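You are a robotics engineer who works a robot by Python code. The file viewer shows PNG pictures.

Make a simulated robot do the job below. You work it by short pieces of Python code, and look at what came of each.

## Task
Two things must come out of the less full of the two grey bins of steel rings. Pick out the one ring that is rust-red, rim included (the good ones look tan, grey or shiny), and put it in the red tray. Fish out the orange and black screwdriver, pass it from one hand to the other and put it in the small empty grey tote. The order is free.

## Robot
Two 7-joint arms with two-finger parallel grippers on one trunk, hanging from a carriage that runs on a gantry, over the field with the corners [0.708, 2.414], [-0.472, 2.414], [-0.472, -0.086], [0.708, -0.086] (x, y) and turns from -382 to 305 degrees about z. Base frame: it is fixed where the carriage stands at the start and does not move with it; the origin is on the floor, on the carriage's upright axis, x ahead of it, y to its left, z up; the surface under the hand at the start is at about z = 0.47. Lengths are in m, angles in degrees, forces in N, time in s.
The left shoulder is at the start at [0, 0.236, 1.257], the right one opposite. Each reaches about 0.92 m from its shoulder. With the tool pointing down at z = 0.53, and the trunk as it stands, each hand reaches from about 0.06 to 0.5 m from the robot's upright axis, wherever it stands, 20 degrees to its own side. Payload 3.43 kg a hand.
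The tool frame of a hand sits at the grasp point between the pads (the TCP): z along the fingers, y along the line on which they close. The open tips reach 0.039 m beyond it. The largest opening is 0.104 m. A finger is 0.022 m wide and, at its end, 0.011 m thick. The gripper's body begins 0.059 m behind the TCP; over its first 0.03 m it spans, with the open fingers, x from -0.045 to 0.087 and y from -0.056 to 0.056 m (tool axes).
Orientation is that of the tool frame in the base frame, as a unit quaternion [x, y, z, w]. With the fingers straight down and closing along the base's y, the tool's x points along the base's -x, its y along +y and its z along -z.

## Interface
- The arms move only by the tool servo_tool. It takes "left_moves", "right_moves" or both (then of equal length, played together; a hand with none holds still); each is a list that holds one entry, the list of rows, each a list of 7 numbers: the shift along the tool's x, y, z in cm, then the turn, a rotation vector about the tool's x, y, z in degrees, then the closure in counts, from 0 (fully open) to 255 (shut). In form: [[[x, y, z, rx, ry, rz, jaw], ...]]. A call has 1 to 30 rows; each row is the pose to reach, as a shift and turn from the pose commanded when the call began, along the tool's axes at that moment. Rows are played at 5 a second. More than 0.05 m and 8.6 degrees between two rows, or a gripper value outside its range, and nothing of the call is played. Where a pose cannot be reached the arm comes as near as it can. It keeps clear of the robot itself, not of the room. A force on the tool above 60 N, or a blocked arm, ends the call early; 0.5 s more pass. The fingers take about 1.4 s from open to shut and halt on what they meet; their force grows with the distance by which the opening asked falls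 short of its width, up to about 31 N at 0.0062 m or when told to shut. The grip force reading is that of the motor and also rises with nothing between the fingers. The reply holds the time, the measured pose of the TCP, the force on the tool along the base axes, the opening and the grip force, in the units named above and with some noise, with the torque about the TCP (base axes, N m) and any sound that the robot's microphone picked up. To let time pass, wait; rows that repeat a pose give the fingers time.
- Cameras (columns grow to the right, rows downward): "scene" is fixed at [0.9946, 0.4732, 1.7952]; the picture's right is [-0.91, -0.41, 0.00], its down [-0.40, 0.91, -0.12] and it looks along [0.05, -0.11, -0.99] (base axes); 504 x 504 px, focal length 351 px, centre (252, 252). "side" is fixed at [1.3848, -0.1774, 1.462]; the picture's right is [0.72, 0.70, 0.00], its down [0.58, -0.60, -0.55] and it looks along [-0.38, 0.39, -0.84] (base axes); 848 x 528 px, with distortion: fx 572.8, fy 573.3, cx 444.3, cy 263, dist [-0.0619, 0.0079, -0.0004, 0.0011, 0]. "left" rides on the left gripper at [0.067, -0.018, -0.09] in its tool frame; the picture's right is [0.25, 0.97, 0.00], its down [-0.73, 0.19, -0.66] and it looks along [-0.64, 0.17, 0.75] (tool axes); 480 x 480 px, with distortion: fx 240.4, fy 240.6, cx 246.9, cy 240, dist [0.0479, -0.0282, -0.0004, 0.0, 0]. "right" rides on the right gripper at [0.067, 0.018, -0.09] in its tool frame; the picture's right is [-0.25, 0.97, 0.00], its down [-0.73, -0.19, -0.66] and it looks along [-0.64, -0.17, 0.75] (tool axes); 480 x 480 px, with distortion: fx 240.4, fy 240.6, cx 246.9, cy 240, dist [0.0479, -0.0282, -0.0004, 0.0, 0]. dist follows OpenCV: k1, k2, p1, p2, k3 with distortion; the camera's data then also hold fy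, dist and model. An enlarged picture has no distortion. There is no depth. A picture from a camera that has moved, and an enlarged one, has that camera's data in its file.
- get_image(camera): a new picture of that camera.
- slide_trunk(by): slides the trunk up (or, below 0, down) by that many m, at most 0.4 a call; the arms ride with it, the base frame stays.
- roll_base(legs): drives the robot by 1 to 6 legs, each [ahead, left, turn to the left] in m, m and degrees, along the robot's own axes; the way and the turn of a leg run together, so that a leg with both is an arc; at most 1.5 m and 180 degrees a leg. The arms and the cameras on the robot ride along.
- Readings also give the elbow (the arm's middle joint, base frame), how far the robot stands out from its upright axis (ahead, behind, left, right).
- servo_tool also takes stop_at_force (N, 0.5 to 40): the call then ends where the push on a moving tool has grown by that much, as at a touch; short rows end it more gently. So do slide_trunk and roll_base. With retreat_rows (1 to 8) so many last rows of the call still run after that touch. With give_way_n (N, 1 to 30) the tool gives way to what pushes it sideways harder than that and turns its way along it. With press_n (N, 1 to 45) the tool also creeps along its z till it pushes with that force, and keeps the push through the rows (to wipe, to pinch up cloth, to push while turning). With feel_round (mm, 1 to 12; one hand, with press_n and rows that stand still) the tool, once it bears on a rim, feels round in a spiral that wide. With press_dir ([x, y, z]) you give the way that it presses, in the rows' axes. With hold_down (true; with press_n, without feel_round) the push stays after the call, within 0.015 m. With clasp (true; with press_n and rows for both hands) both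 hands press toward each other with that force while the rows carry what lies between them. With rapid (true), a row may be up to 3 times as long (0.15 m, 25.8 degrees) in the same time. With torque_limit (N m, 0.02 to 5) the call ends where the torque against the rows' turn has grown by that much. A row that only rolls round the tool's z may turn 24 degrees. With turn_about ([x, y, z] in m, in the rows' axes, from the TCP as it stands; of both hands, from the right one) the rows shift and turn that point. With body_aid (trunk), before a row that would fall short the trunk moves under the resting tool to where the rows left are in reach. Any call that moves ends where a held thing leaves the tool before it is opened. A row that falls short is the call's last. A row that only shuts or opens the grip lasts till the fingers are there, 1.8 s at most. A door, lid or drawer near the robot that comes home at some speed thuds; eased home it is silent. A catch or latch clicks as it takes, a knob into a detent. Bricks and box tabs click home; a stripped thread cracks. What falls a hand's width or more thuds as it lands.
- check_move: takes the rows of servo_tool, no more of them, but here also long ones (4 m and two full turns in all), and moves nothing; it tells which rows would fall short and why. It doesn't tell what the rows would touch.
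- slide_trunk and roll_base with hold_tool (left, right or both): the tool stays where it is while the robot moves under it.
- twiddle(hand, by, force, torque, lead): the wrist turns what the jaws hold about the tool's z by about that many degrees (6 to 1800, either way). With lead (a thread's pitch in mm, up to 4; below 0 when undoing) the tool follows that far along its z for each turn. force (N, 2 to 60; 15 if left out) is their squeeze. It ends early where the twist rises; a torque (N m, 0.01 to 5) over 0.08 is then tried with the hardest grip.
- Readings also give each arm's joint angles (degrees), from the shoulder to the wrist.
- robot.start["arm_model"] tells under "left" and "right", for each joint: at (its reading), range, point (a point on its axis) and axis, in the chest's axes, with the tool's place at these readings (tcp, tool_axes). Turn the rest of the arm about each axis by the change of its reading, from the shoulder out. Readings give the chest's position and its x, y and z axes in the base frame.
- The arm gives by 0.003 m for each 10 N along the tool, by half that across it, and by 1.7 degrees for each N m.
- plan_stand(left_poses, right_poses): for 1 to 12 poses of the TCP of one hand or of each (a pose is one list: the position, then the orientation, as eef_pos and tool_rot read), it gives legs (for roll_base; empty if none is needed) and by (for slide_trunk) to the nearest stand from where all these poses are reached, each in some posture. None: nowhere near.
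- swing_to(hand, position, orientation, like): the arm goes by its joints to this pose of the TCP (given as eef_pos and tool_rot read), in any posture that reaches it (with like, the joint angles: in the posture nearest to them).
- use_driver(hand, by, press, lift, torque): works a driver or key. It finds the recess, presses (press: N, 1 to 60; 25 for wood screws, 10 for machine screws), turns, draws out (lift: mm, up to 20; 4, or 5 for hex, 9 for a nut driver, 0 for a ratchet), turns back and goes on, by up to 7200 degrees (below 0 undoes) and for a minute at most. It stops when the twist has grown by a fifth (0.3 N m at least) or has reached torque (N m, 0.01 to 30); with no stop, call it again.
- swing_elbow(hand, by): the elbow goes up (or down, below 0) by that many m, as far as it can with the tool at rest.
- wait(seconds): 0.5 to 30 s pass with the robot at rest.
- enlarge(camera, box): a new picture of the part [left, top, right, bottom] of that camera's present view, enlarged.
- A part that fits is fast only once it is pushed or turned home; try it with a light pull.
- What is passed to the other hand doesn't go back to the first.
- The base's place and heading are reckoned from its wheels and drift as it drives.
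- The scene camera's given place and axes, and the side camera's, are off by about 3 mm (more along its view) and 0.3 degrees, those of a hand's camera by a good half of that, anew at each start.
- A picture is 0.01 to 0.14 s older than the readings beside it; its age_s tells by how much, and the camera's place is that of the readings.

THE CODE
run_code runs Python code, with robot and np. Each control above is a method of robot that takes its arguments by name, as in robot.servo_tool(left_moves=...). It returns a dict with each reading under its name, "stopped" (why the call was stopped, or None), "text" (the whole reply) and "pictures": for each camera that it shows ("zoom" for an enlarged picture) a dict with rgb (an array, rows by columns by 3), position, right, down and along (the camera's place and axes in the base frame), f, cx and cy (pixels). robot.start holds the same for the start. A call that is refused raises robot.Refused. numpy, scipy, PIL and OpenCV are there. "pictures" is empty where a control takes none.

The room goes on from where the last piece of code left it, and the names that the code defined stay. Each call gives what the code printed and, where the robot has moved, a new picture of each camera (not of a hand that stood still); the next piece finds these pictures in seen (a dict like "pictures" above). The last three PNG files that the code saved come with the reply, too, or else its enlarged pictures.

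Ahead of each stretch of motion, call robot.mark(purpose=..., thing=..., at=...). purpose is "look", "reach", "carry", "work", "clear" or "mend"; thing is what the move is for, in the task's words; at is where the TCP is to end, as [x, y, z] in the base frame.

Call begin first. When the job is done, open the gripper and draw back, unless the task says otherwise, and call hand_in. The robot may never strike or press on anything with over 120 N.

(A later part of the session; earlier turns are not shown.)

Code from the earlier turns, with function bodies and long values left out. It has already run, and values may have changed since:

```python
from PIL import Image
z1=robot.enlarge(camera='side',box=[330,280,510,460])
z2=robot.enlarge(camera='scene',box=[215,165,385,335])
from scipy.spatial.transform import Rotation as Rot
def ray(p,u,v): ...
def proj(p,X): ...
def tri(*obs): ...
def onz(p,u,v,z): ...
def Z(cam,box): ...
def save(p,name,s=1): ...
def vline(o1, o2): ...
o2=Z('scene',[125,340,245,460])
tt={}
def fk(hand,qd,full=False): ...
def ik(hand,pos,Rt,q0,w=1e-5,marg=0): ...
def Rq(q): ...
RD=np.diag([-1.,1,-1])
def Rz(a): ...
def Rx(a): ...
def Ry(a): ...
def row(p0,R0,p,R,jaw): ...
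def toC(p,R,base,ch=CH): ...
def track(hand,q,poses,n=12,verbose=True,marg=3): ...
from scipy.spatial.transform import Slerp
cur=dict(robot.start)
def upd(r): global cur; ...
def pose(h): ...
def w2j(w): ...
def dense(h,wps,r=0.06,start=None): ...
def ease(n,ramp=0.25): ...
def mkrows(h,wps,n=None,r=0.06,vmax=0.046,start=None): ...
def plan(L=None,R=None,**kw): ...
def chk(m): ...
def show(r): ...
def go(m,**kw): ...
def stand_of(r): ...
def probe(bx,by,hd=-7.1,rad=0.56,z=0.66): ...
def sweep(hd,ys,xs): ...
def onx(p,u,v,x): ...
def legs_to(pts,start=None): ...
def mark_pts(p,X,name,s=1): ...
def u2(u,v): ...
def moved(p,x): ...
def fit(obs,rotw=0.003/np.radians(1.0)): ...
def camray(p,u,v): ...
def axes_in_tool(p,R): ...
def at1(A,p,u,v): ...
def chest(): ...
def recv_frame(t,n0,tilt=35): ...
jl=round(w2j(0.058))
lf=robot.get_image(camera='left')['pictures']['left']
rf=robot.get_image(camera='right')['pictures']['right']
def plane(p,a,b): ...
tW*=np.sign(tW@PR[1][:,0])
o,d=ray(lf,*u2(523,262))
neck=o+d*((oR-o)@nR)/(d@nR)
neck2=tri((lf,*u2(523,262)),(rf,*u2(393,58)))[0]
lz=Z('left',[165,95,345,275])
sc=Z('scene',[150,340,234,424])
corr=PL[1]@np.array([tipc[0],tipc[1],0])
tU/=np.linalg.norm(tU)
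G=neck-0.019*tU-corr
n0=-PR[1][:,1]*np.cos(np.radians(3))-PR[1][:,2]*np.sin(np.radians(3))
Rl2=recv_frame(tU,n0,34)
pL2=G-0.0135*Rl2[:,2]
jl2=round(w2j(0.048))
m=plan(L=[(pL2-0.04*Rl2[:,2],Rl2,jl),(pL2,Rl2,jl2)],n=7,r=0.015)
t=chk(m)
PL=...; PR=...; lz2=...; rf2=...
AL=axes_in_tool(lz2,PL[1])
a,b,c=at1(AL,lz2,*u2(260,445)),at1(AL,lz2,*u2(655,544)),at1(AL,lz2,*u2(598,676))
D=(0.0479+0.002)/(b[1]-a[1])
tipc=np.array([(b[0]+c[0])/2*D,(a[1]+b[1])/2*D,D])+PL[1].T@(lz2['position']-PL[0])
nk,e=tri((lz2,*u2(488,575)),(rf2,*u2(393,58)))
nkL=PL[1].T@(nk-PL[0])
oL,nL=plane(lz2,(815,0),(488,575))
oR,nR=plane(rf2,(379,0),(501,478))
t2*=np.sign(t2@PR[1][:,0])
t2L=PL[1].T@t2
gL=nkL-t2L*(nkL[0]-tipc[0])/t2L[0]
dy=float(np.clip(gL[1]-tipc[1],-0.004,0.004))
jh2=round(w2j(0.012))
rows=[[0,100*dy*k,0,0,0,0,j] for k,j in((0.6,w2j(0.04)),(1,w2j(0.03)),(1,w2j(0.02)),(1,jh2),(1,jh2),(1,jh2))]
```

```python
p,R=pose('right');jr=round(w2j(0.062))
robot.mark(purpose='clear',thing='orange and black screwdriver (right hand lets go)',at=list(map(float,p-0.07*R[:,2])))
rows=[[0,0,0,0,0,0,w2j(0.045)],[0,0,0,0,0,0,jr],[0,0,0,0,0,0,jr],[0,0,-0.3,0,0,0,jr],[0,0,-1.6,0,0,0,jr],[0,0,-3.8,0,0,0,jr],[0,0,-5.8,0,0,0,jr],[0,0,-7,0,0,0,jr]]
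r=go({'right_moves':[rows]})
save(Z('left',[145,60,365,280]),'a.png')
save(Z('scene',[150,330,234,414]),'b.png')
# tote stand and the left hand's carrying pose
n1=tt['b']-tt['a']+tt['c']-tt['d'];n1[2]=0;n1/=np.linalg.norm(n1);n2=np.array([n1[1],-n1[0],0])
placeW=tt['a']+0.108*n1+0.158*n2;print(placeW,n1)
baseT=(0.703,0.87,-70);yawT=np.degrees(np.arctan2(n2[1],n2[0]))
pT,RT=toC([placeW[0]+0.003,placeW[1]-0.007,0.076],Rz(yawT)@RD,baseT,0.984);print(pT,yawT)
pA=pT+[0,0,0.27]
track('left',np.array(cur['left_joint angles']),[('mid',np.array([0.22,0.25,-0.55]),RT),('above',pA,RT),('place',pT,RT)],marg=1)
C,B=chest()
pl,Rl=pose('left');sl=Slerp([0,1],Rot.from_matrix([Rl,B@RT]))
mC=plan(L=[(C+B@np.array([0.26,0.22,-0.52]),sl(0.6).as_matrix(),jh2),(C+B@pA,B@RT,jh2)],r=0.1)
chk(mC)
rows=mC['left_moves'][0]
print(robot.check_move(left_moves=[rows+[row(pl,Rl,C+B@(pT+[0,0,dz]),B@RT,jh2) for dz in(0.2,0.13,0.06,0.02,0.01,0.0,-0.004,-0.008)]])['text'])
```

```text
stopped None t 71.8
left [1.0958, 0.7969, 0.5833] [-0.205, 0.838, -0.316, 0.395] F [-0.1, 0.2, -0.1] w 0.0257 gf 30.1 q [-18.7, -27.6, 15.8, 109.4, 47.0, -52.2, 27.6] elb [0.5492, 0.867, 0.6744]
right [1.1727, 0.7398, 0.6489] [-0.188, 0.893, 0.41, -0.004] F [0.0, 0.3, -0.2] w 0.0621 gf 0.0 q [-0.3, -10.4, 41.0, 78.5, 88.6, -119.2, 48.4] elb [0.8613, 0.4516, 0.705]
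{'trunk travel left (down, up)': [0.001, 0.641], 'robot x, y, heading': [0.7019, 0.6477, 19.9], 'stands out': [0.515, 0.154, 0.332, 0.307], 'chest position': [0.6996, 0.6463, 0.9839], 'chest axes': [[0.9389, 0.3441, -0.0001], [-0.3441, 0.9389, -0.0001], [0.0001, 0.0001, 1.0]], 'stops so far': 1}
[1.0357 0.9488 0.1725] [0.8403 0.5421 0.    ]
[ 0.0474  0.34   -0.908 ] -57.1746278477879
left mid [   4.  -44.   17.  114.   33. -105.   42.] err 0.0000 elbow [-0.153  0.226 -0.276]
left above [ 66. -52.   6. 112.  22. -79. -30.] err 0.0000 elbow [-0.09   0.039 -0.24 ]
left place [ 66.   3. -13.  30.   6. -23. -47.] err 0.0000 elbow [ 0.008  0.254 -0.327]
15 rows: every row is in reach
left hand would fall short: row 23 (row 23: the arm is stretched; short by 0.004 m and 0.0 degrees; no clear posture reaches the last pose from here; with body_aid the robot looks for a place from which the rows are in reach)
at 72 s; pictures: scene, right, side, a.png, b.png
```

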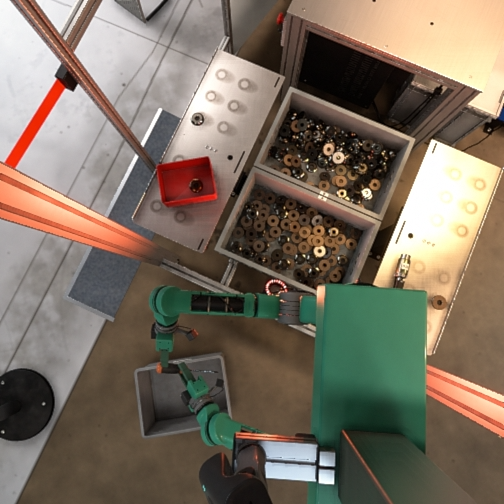

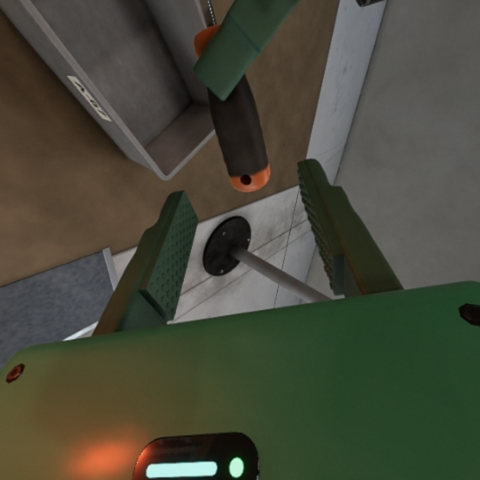

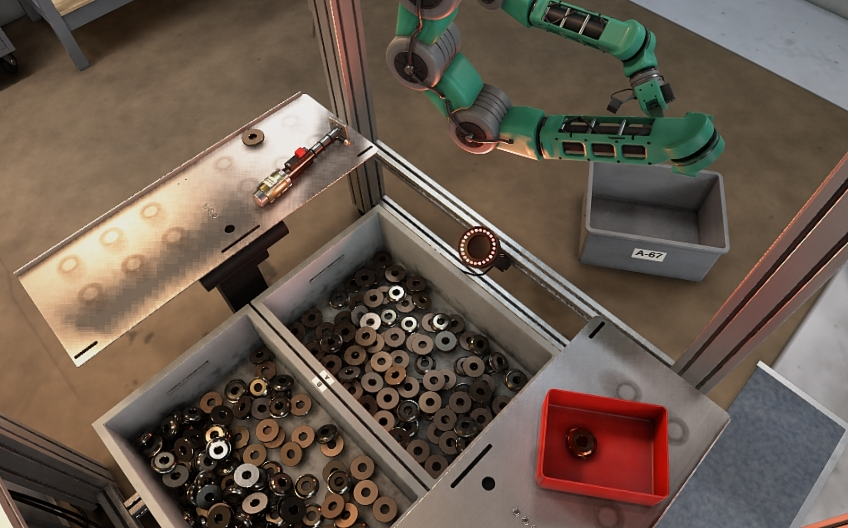

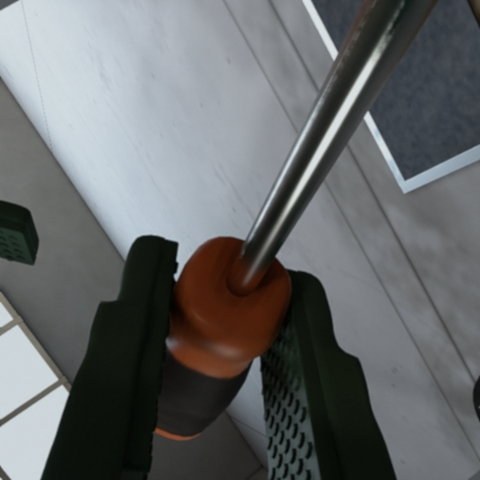

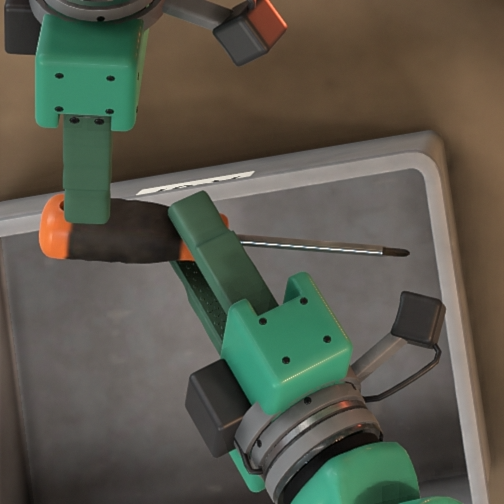

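```python
robot.mark(purpose='carry',thing='orange and black screwdriver (to the grey tote)',at=[float(placeW[0]),float(placeW[1]),0.076])
r=go(mC)
if r['stopped'] is None and abs(cur['left_grip_width']-0.0257)<0.002:
    lg=legs_to([(0.699,0.868,8),(0.701,0.87,-70)]);print(lg)
    r=upd(robot.roll_base(legs=lg));show(r)
```

```text
stopped None t 75.8
left [0.6294, 0.9782, 0.3489] [-0.282, 0.959, -0.001, -0.001] F [-0.6, -0.1, 0.4] w 0.0257 gf 29.5 q [65.2, -52.5, 6.8, 112.5, 22.4, -79.2, -30.0] elb [0.6006, 0.6507, 0.7463]
right [1.1722, 0.7402, 0.6486] [-0.19, 0.892, 0.411, -0.003] F [0.3, -0.5, 0.0] w 0.0621 gf 0.0 q [-0.4, -10.5, 41.0, 78.5, 88.6, -119.2, 48.4] elb [0.8613, 0.4516, 0.705]
{'trunk travel left (down, up)': [0.001, 0.641], 'robot x, y, heading': [0.7019, 0.6477, 19.9], 'stands out': [0.514, 0.161, 0.402, 0.307], 'chest position': [0.6997, 0.6463, 0.9839], 'chest axes': [[0.9389, 0.3441, 0.0], [-0.3441, 0.9389, -0.0001], [0.0, 0.0001, 1.0]], 'stops so far': 1}
[[0.0504, 0.2149, -11.9], [0.0007, 0.003, -78.0]]
stopped None t 80.9
left [1.0356, 0.9379, 0.3479] [0.479, 0.878, 0.0, -0.002] F [0.2, 0.9, -0.3] w 0.0257 gf 29.4 q [65.2, -52.5, 6.8, 112.6, 22.5, -79.3, -29.9] elb [0.7035, 0.9645, 0.748]
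right [0.7937, 0.396, 0.6484] [0.498, 0.764, 0.291, 0.288] F [-0.1, -0.1, 0.4] w 0.0621 gf 0.0 q [-0.4, -10.5, 41.0, 78.5, 88.5, -119.1, 48.4] elb [0.5074, 0.7081, 0.7023]
{'trunk travel left (down, up)': [0.003, 0.643], 'robot x, y, heading': [0.7011, 0.8679, -70.3], 'stands out': [0.514, 0.162, 0.403, 0.307], 'chest position': [0.7004, 0.8671, 0.9846], 'chest axes': [[0.3426, -0.9395, 0.0], [0.9395, 0.3426, 0.0001], [-0.0001, 0.0, 1.0]], 'stops so far': 1}
at 81 s; pictures: scene, right, left, side
```

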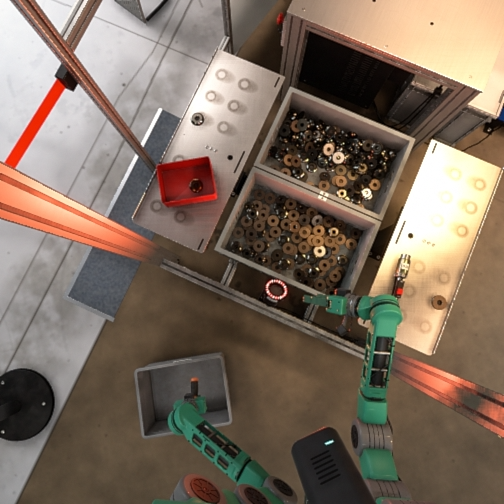

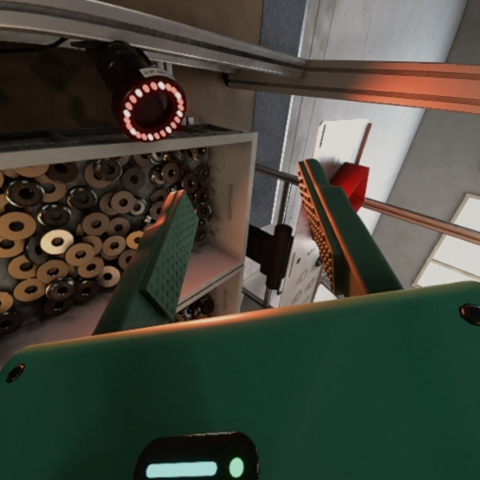

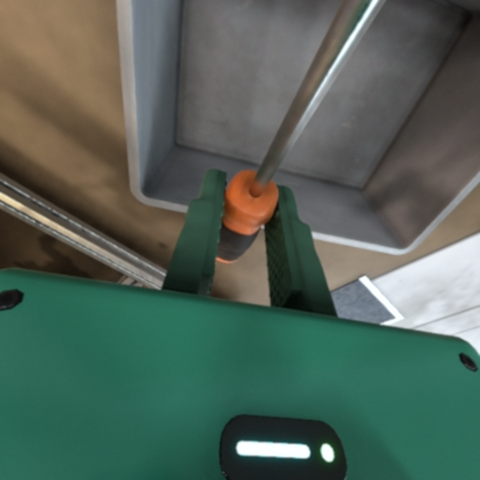

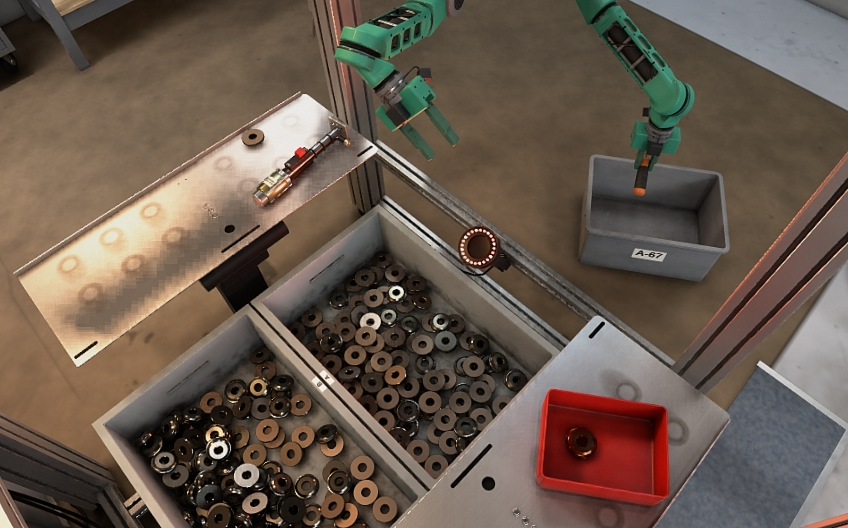

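```python
lf=seen['left']
dR,cR=onz(lf,143,194,0.181),onz(lf,403,248,0.181);print(dR,tt['d'],cR,tt['c'])
print('floor corners',onz(lf,175,145,0.004),onz(lf,363,188,0.004))
m1_=(cR-dR);m1_/=np.linalg.norm(m1_);m2_=np.array([-m1_[1],m1_[0],0])
p,R=pose('left');u_,w_=(p-dR)@m1_,(p-dR)@m2_;print('from short wall',u_,'from near long wall',w_,'yaw of tool x vs wall normal',R[:,0]@m1_)
tg=p+m1_*np.clip(0.106-u_,-0.02,0.02)+m2_*np.clip(0.112-w_,-0.02,0.02);tg[2]=0.092;print(tg)
m=plan(L=[(np.r_[tg[:2],0.26],R,jh2),(tg,R,jh2)],r=0.04,vmax=0.04)
t=chk(m)
print(robot.check_move(left_moves=[m['left_moves'][0]+[row(p,R,np.r_[tg[:2],z],R,jh2) for z in(0.08,0.076,0.073,0.071)]])['text'])
if 'every row' in t and abs(u_-0.106)<0.025 and abs(w_-0.112)<0.025:
    robot.mark(purpose='carry',thing='orange and black screwdriver (into the grey tote)',at=[float(tg[0]),float(tg[1]),0.076])
    r=go(m)
    save(Z('scene',[140,345,240,445]),'a.png',2);save(Z('side',[565,135,745,285]),'b.png')
```

```text
[1.0104 0.7927 0.181 ] [1.0083 0.7939 0.1765] [1.3124 0.9899 0.181 ] [1.3205 0.9966 0.1796]
floor corners [1.0124 0.7883 0.004 ] [1.318  0.9946 0.004 ]
from short wall 0.10047000546277705 from near long wall 0.10776958853019385 yaw of tool x vs wall normal 0.006494693326943912
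[1.0379 0.9445 0.092 ]
8 rows: every row is in reach
left hand would fall short: row 12 (row 12: the arm is stretched; short by 0.004 m and 0.0 degrees; no clear posture reaches the last pose from here; with body_aid the robot looks for a place from which the rows are in reach)
stopped None t 83.8
left [1.036, 0.946, 0.0925] [0.479, 0.878, -0.001, -0.002] F [-0.2, -0.6, 0.1] w 0.0257 gf 29.6 q [68.9, -6.3, -10.1, 44.1, 8.1, -32.4, -47.8] elb [0.8941, 0.9498, 0.6565]
right [0.7933, 0.3953, 0.6494] [0.499, 0.764, 0.291, 0.288] F [0.4, -0.5, 0.2] w 0.0621 gf 0.1 q [-0.4, -10.5, 41.0, 78.5, 88.5, -119.2, 48.4] elb [0.5074, 0.7081, 0.7023]
{'trunk travel left (down, up)': [0.003, 0.643], 'robot x, y, heading': [0.7011, 0.8679, -70.3], 'stands out': [0.514, 0.101, 0.402, 0.308], 'chest position': [0.6999, 0.8671, 0.9846], 'chest axes': [[0.3423, -0.9396, -0.0001], [0.9396, 0.3423, -0.0003], [0.0003, 0.0, 1.0]], 'stops so far': 1}
at 84 s; pictures: scene, left, side, a.png, b.png
```

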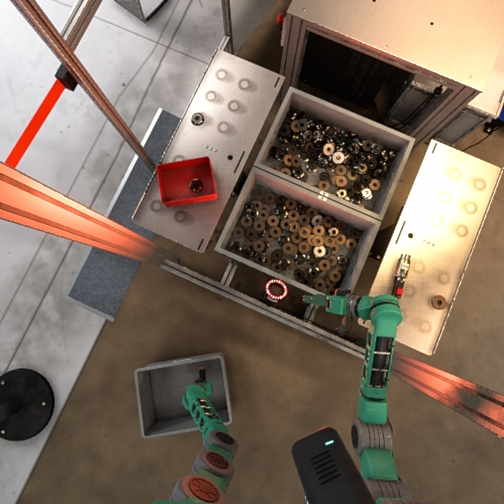

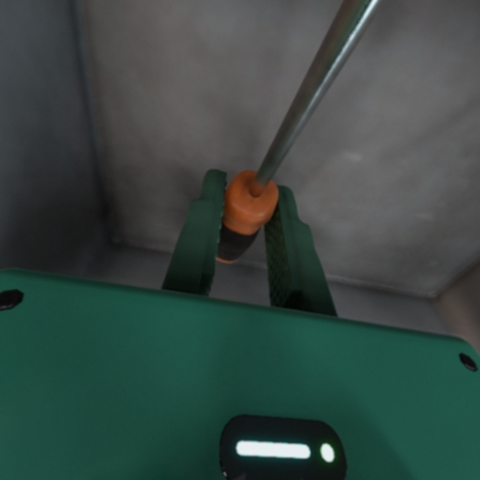

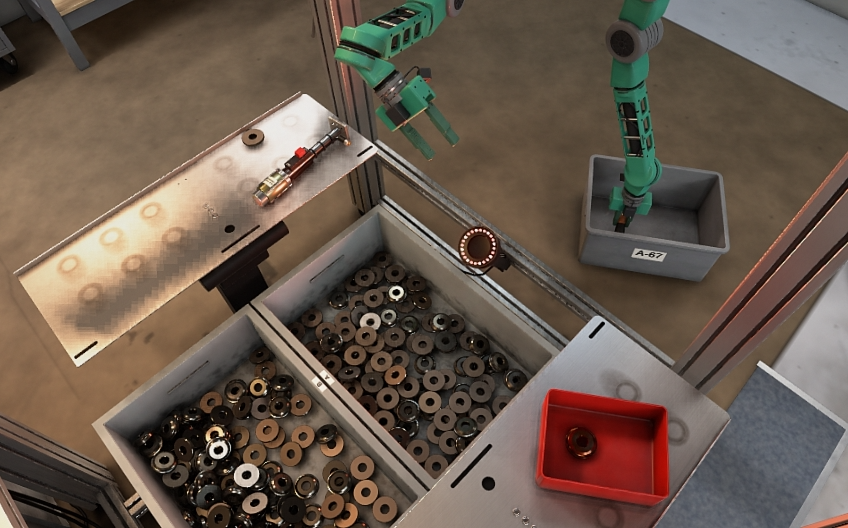

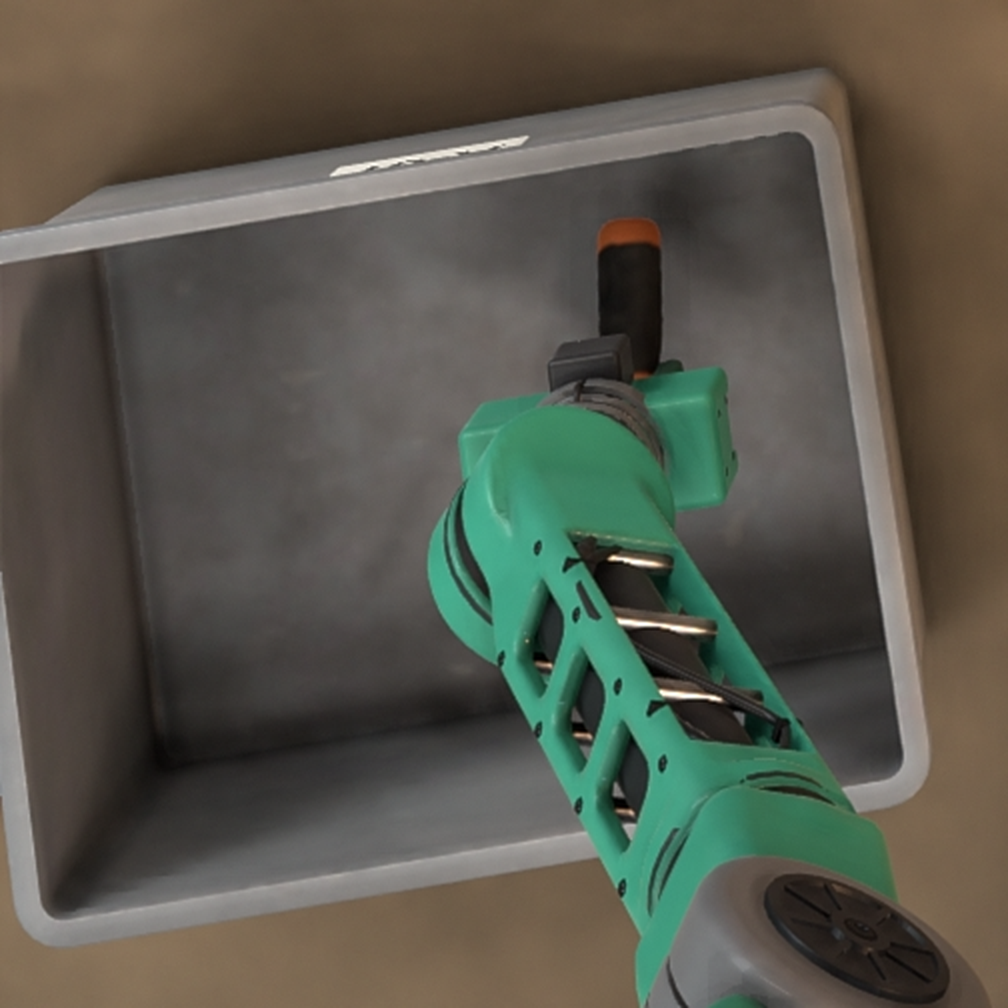

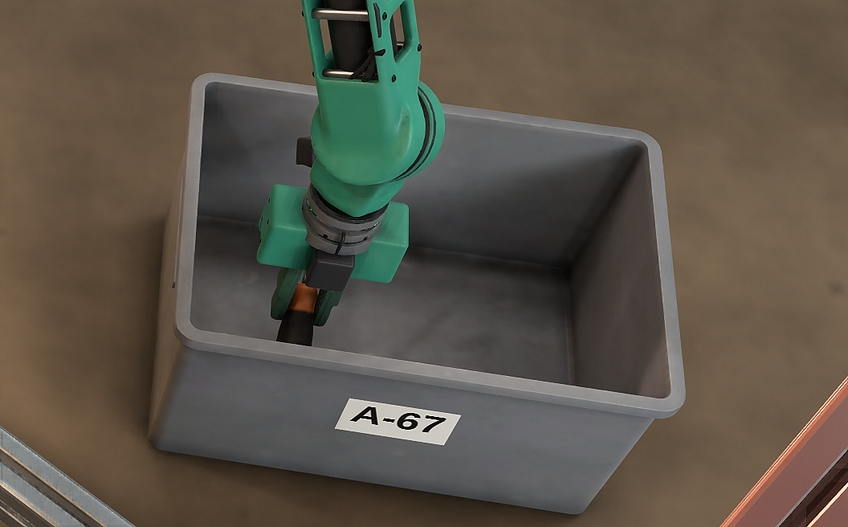

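```python
robot.mark(purpose='carry',thing='orange and black screwdriver (into the grey tote)',at=[1.036,0.946,0.075])
r=go({'left_moves':[[[0,0,d/10,0,0,0,jh2] for d in(4,8,11.5,14,16,17.5,19)]]},stop_at_force=2.5)
save(Z('left',[145,60,365,280]),'a.png');save(Z('scene',[170,350,230,410]),'b.png')
```

```text
stopped None t 85.9
left [1.0368, 0.9458, 0.0738] [0.479, 0.878, -0.001, -0.002] F [-0.6, -0.1, 0.3] w 0.0257 gf 29.4 q [68.7, 6.5, -13.6, 25.2, 5.0, -21.1, -50.5] elb [0.9591, 0.9469, 0.6601]
right [0.7936, 0.3953, 0.6494] [0.499, 0.764, 0.291, 0.288] F [0.3, 0.6, 0.3] w 0.0621 gf 0.1 q [-0.4, -10.5, 41.0, 78.5, 88.5, -119.1, 48.4] elb [0.5074, 0.7081, 0.7023]
{'trunk travel left (down, up)': [0.003, 0.643], 'robot x, y, heading': [0.7011, 0.8679, -70.3], 'stands out': [0.514, 0.101, 0.403, 0.307], 'chest position': [0.7002, 0.867, 0.9846], 'chest axes': [[0.3423, -0.9396, 0.0], [0.9396, 0.3423, -0.0001], [0.0001, 0.0, 1.0]], 'stops so far': 1}
at 86 s; pictures: scene, left, side, a.png, b.png
```

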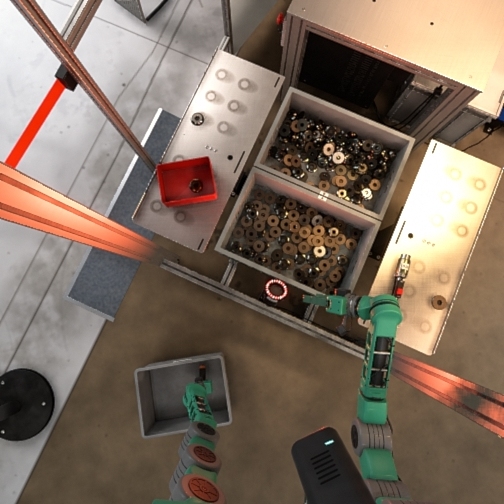

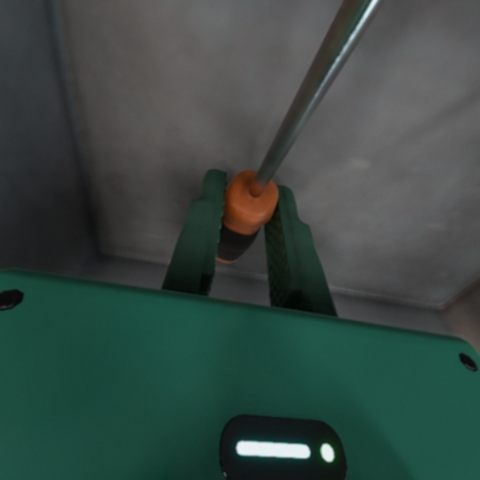

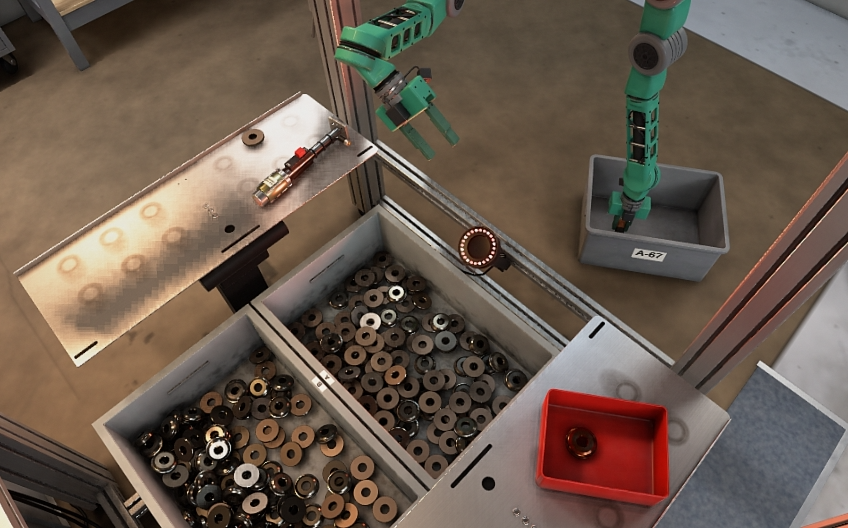

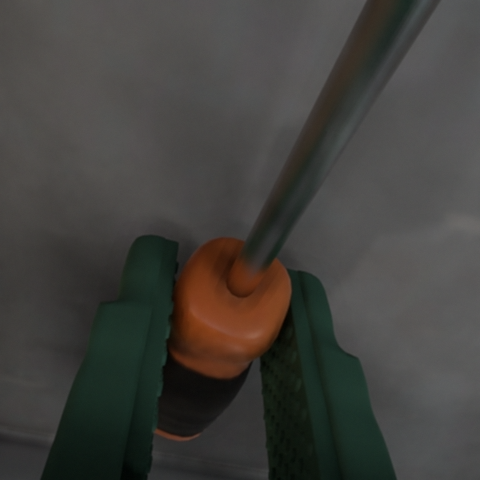

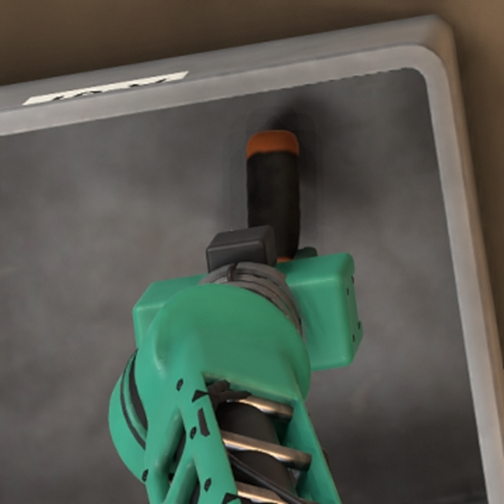

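```python
robot.mark(purpose='clear',thing='orange and black screwdriver',at=list(map(float,pose('left')[0])))
r=go({'left_moves':[[[0,0,0,0,0,0,w2j(w)] for w in(0.022,0.028,0.04,0.06)]]})
print(r['text'][-300:])
save(Z('scene',[150,345,240,435]),'b.png')
```

```text
stopped None t 87.6
left [1.0366, 0.9458, 0.0737] [0.479, 0.878, 0.0, -0.002] F [0.6, 0.8, 0.2] w 0.0603 gf 0.1 q [68.7, 6.5, -13.7, 25.0, 5.0, -20.9, -50.5] elb [0.9582, 0.9459, 0.6601]
right [0.7938, 0.3953, 0.6494] [0.499, 0.764, 0.291, 0.288] F [-0.5, -0.3, 0.1] w 0.0621 gf 0.1 q [-0.4, -10.5, 41.0, 78.5, 88.5, -119.1, 48.4] elb [0.5074, 0.7081, 0.7023]
{'trunk travel left (down, up)': [0.003, 0.643], 'robot x, y, heading': [0.7011, 0.8679, -70.3], 'stands out': [0.514, 0.101, 0.403, 0.307], 'chest position': [0.7003, 0.8671, 0.9846], 'chest axes': [[0.3423, -0.9396, 0.0], [0.9396, 0.3423, 0.0], [0.0, 0.0, 1.0]], 'stops so far': 1}
ut the tool's z of: [120.0, -220.0]
trunk travel left (down, up): [0.003, 0.643]
robot x, y, heading: [0.7011, 0.8679, -70.3]
stands out: [0.514, 0.101, 0.403, 0.307]
chest position: [0.7003, 0.8671, 0.9846]
chest axes: [[0.3423, -0.9396, 0.0], [0.9396, 0.3423, 0.0], [0.0, 0.0, 1.0]]
stops so far: 1
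at 88 s; pictures: scene, left, side, b.png
```

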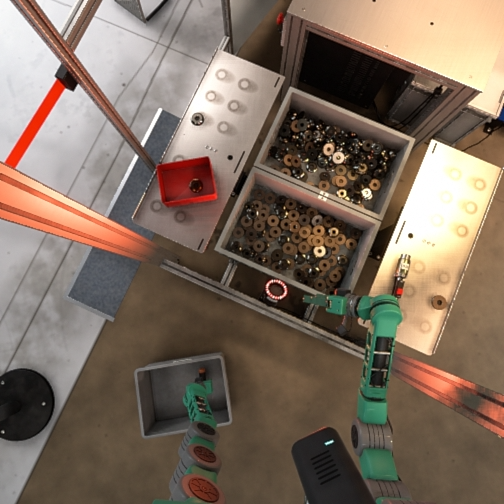

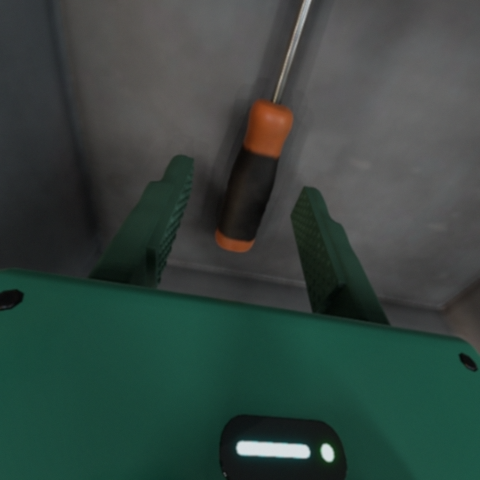

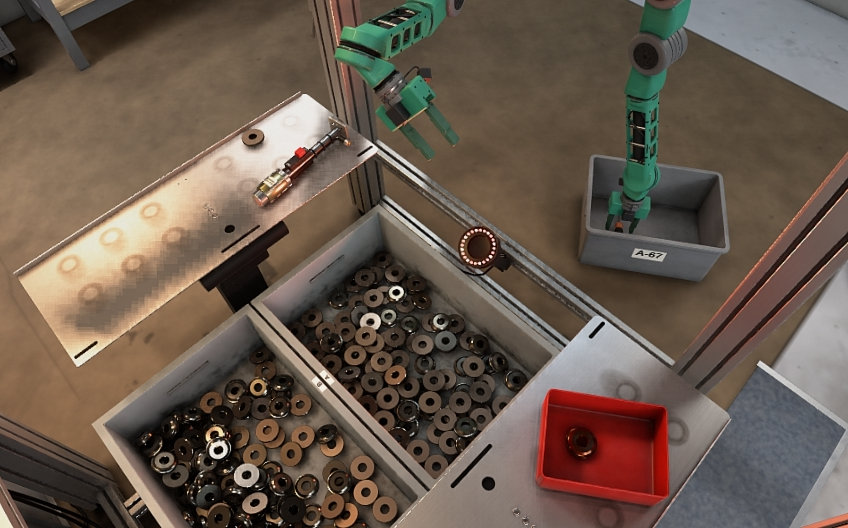

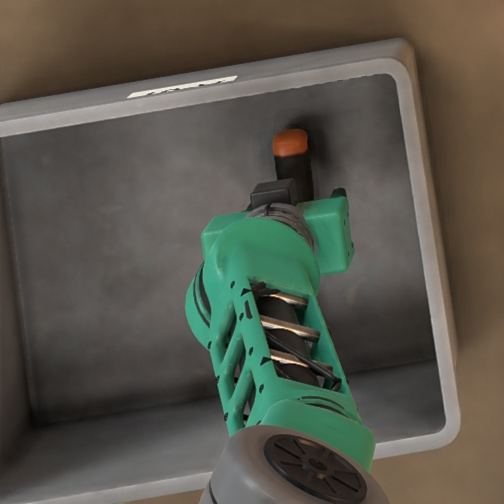

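```python
p,R=pose('left');tg=p+[0,0,0.27]
m=plan(L=[(tg,R,0)])
t=chk(m)
if 'every row' in t:
    robot.mark(purpose='clear',thing='orange and black screwdriver',at=list(map(float,tg)))
    r=go(m)
e1=Z('scene',[215,165,385,335]);e2=Z('scene',[125,340,245,460]);e3=Z('scene',[140,135,240,235])
Image.fromarray(np.hstack([z2['pictures']['zoom']['rgb'],e1['rgb']])).save('a.png')
Image.fromarray(np.hstack([o2['rgb'],e2['rgb'],e3['rgb']])).save('b.png')
e4=Z('side',[330,280,510,460]);Image.fromarray(np.vstack([z1['pictures']['zoom']['rgb'],e4['rgb']])).save('c.png')
```

```text
7 rows: every row is in reach
stopped None t 89.6
left [1.0377, 0.9461, 0.3438] [0.479, 0.878, 0.001, -0.002] F [-1.1, 0.8, -0.5] w 0.1039 gf 0.2 q [68.8, -51.6, 6.9, 110.9, 21.9, -78.4, -33.8] elb [0.7098, 0.9524, 0.7449]
right [0.7937, 0.3953, 0.6494] [0.499, 0.764, 0.291, 0.288] F [-0.6, -0.9, -0.1] w 0.0621 gf 0.1 q [-0.4, -9.8, 39.4, 79.4, 88.6, -119.2, 48.5] elb [0.5074, 0.7081, 0.7023]
{'trunk travel left (down, up)': [0.003, 0.643], 'robot x, y, heading': [0.7011, 0.8679, -70.3], 'stands out': [0.514, 0.145, 0.411, 0.307], 'chest position': [0.7004, 0.8674, 0.9854], 'chest axes': [[0.3423, -0.9396, 0.0], [0.9396, 0.3423, 0.0], [0.0, 0.0, 1.0]], 'stops so far': 1}
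at 90 s; pictures: scene, left, side, a.png, b.png, c.png
```

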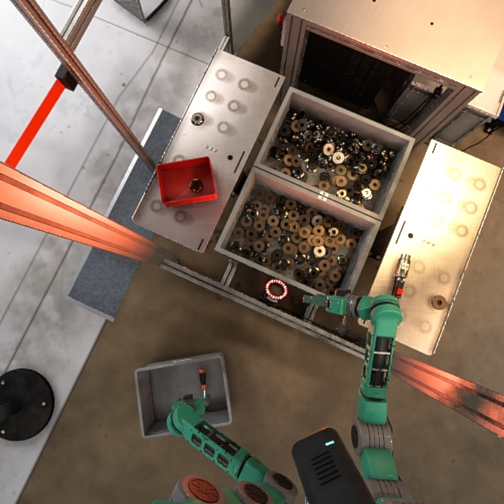

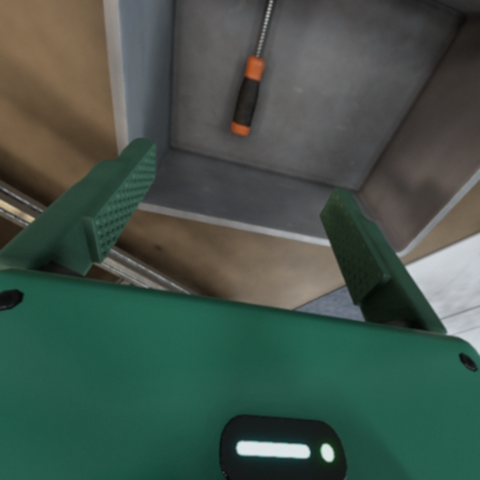

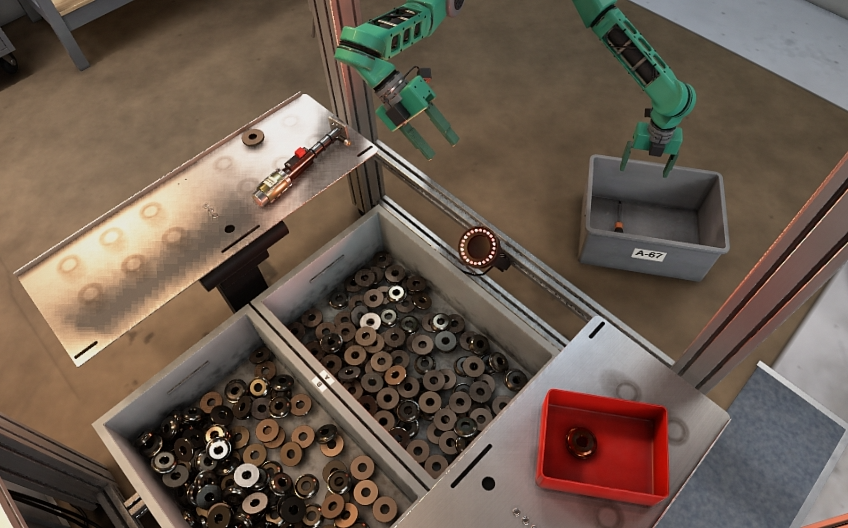

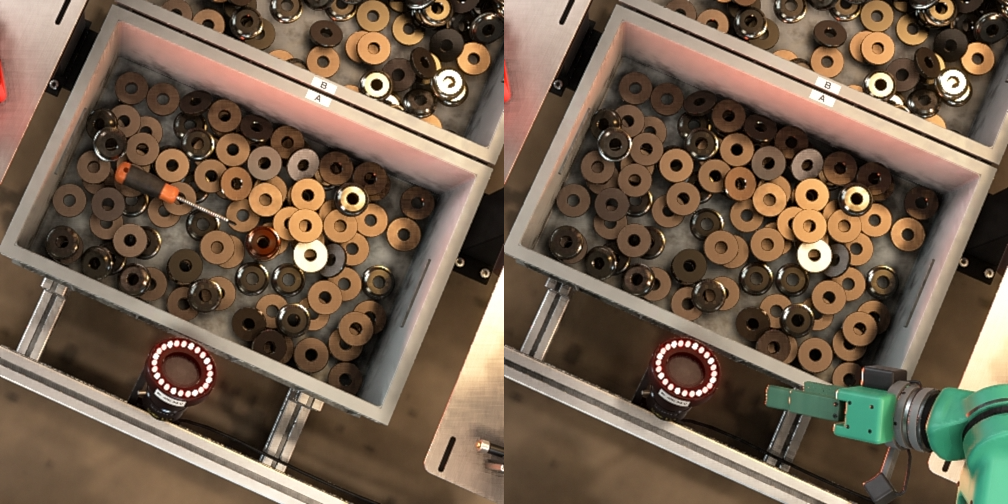

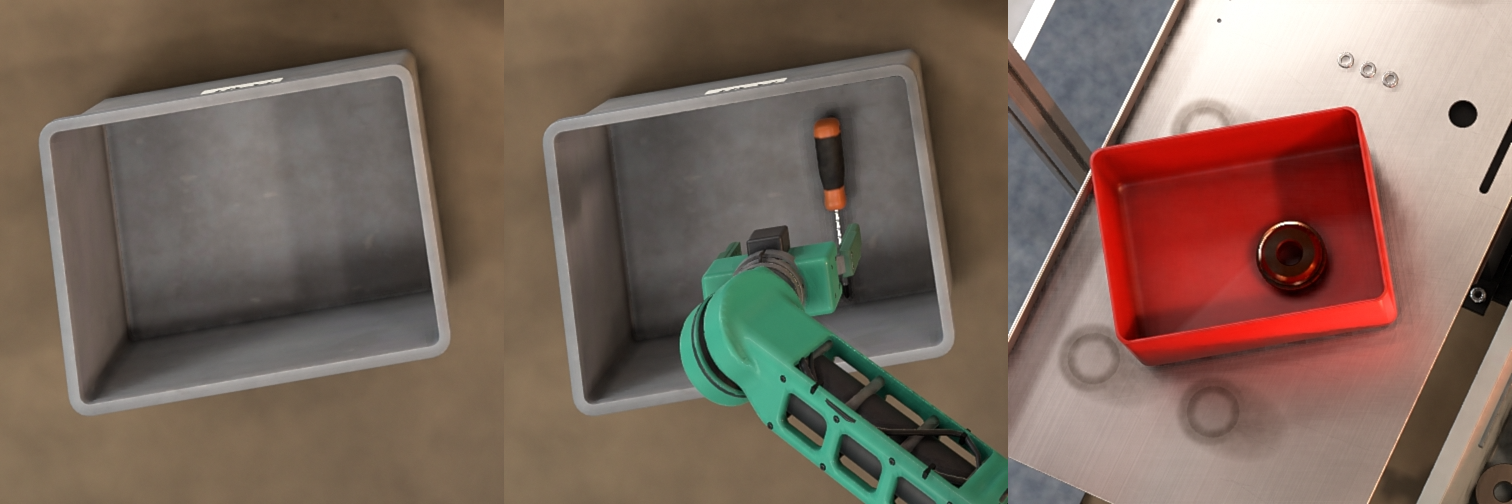

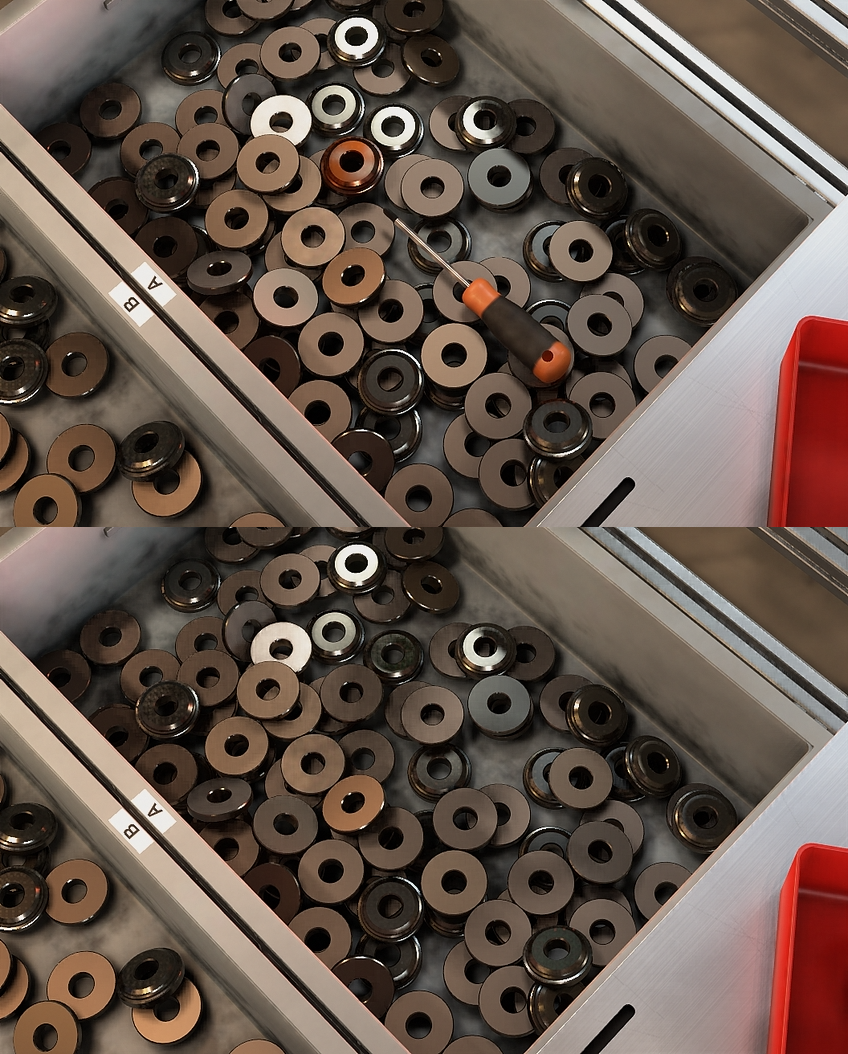

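Request:
hand_in()

```text
Handed in.
```

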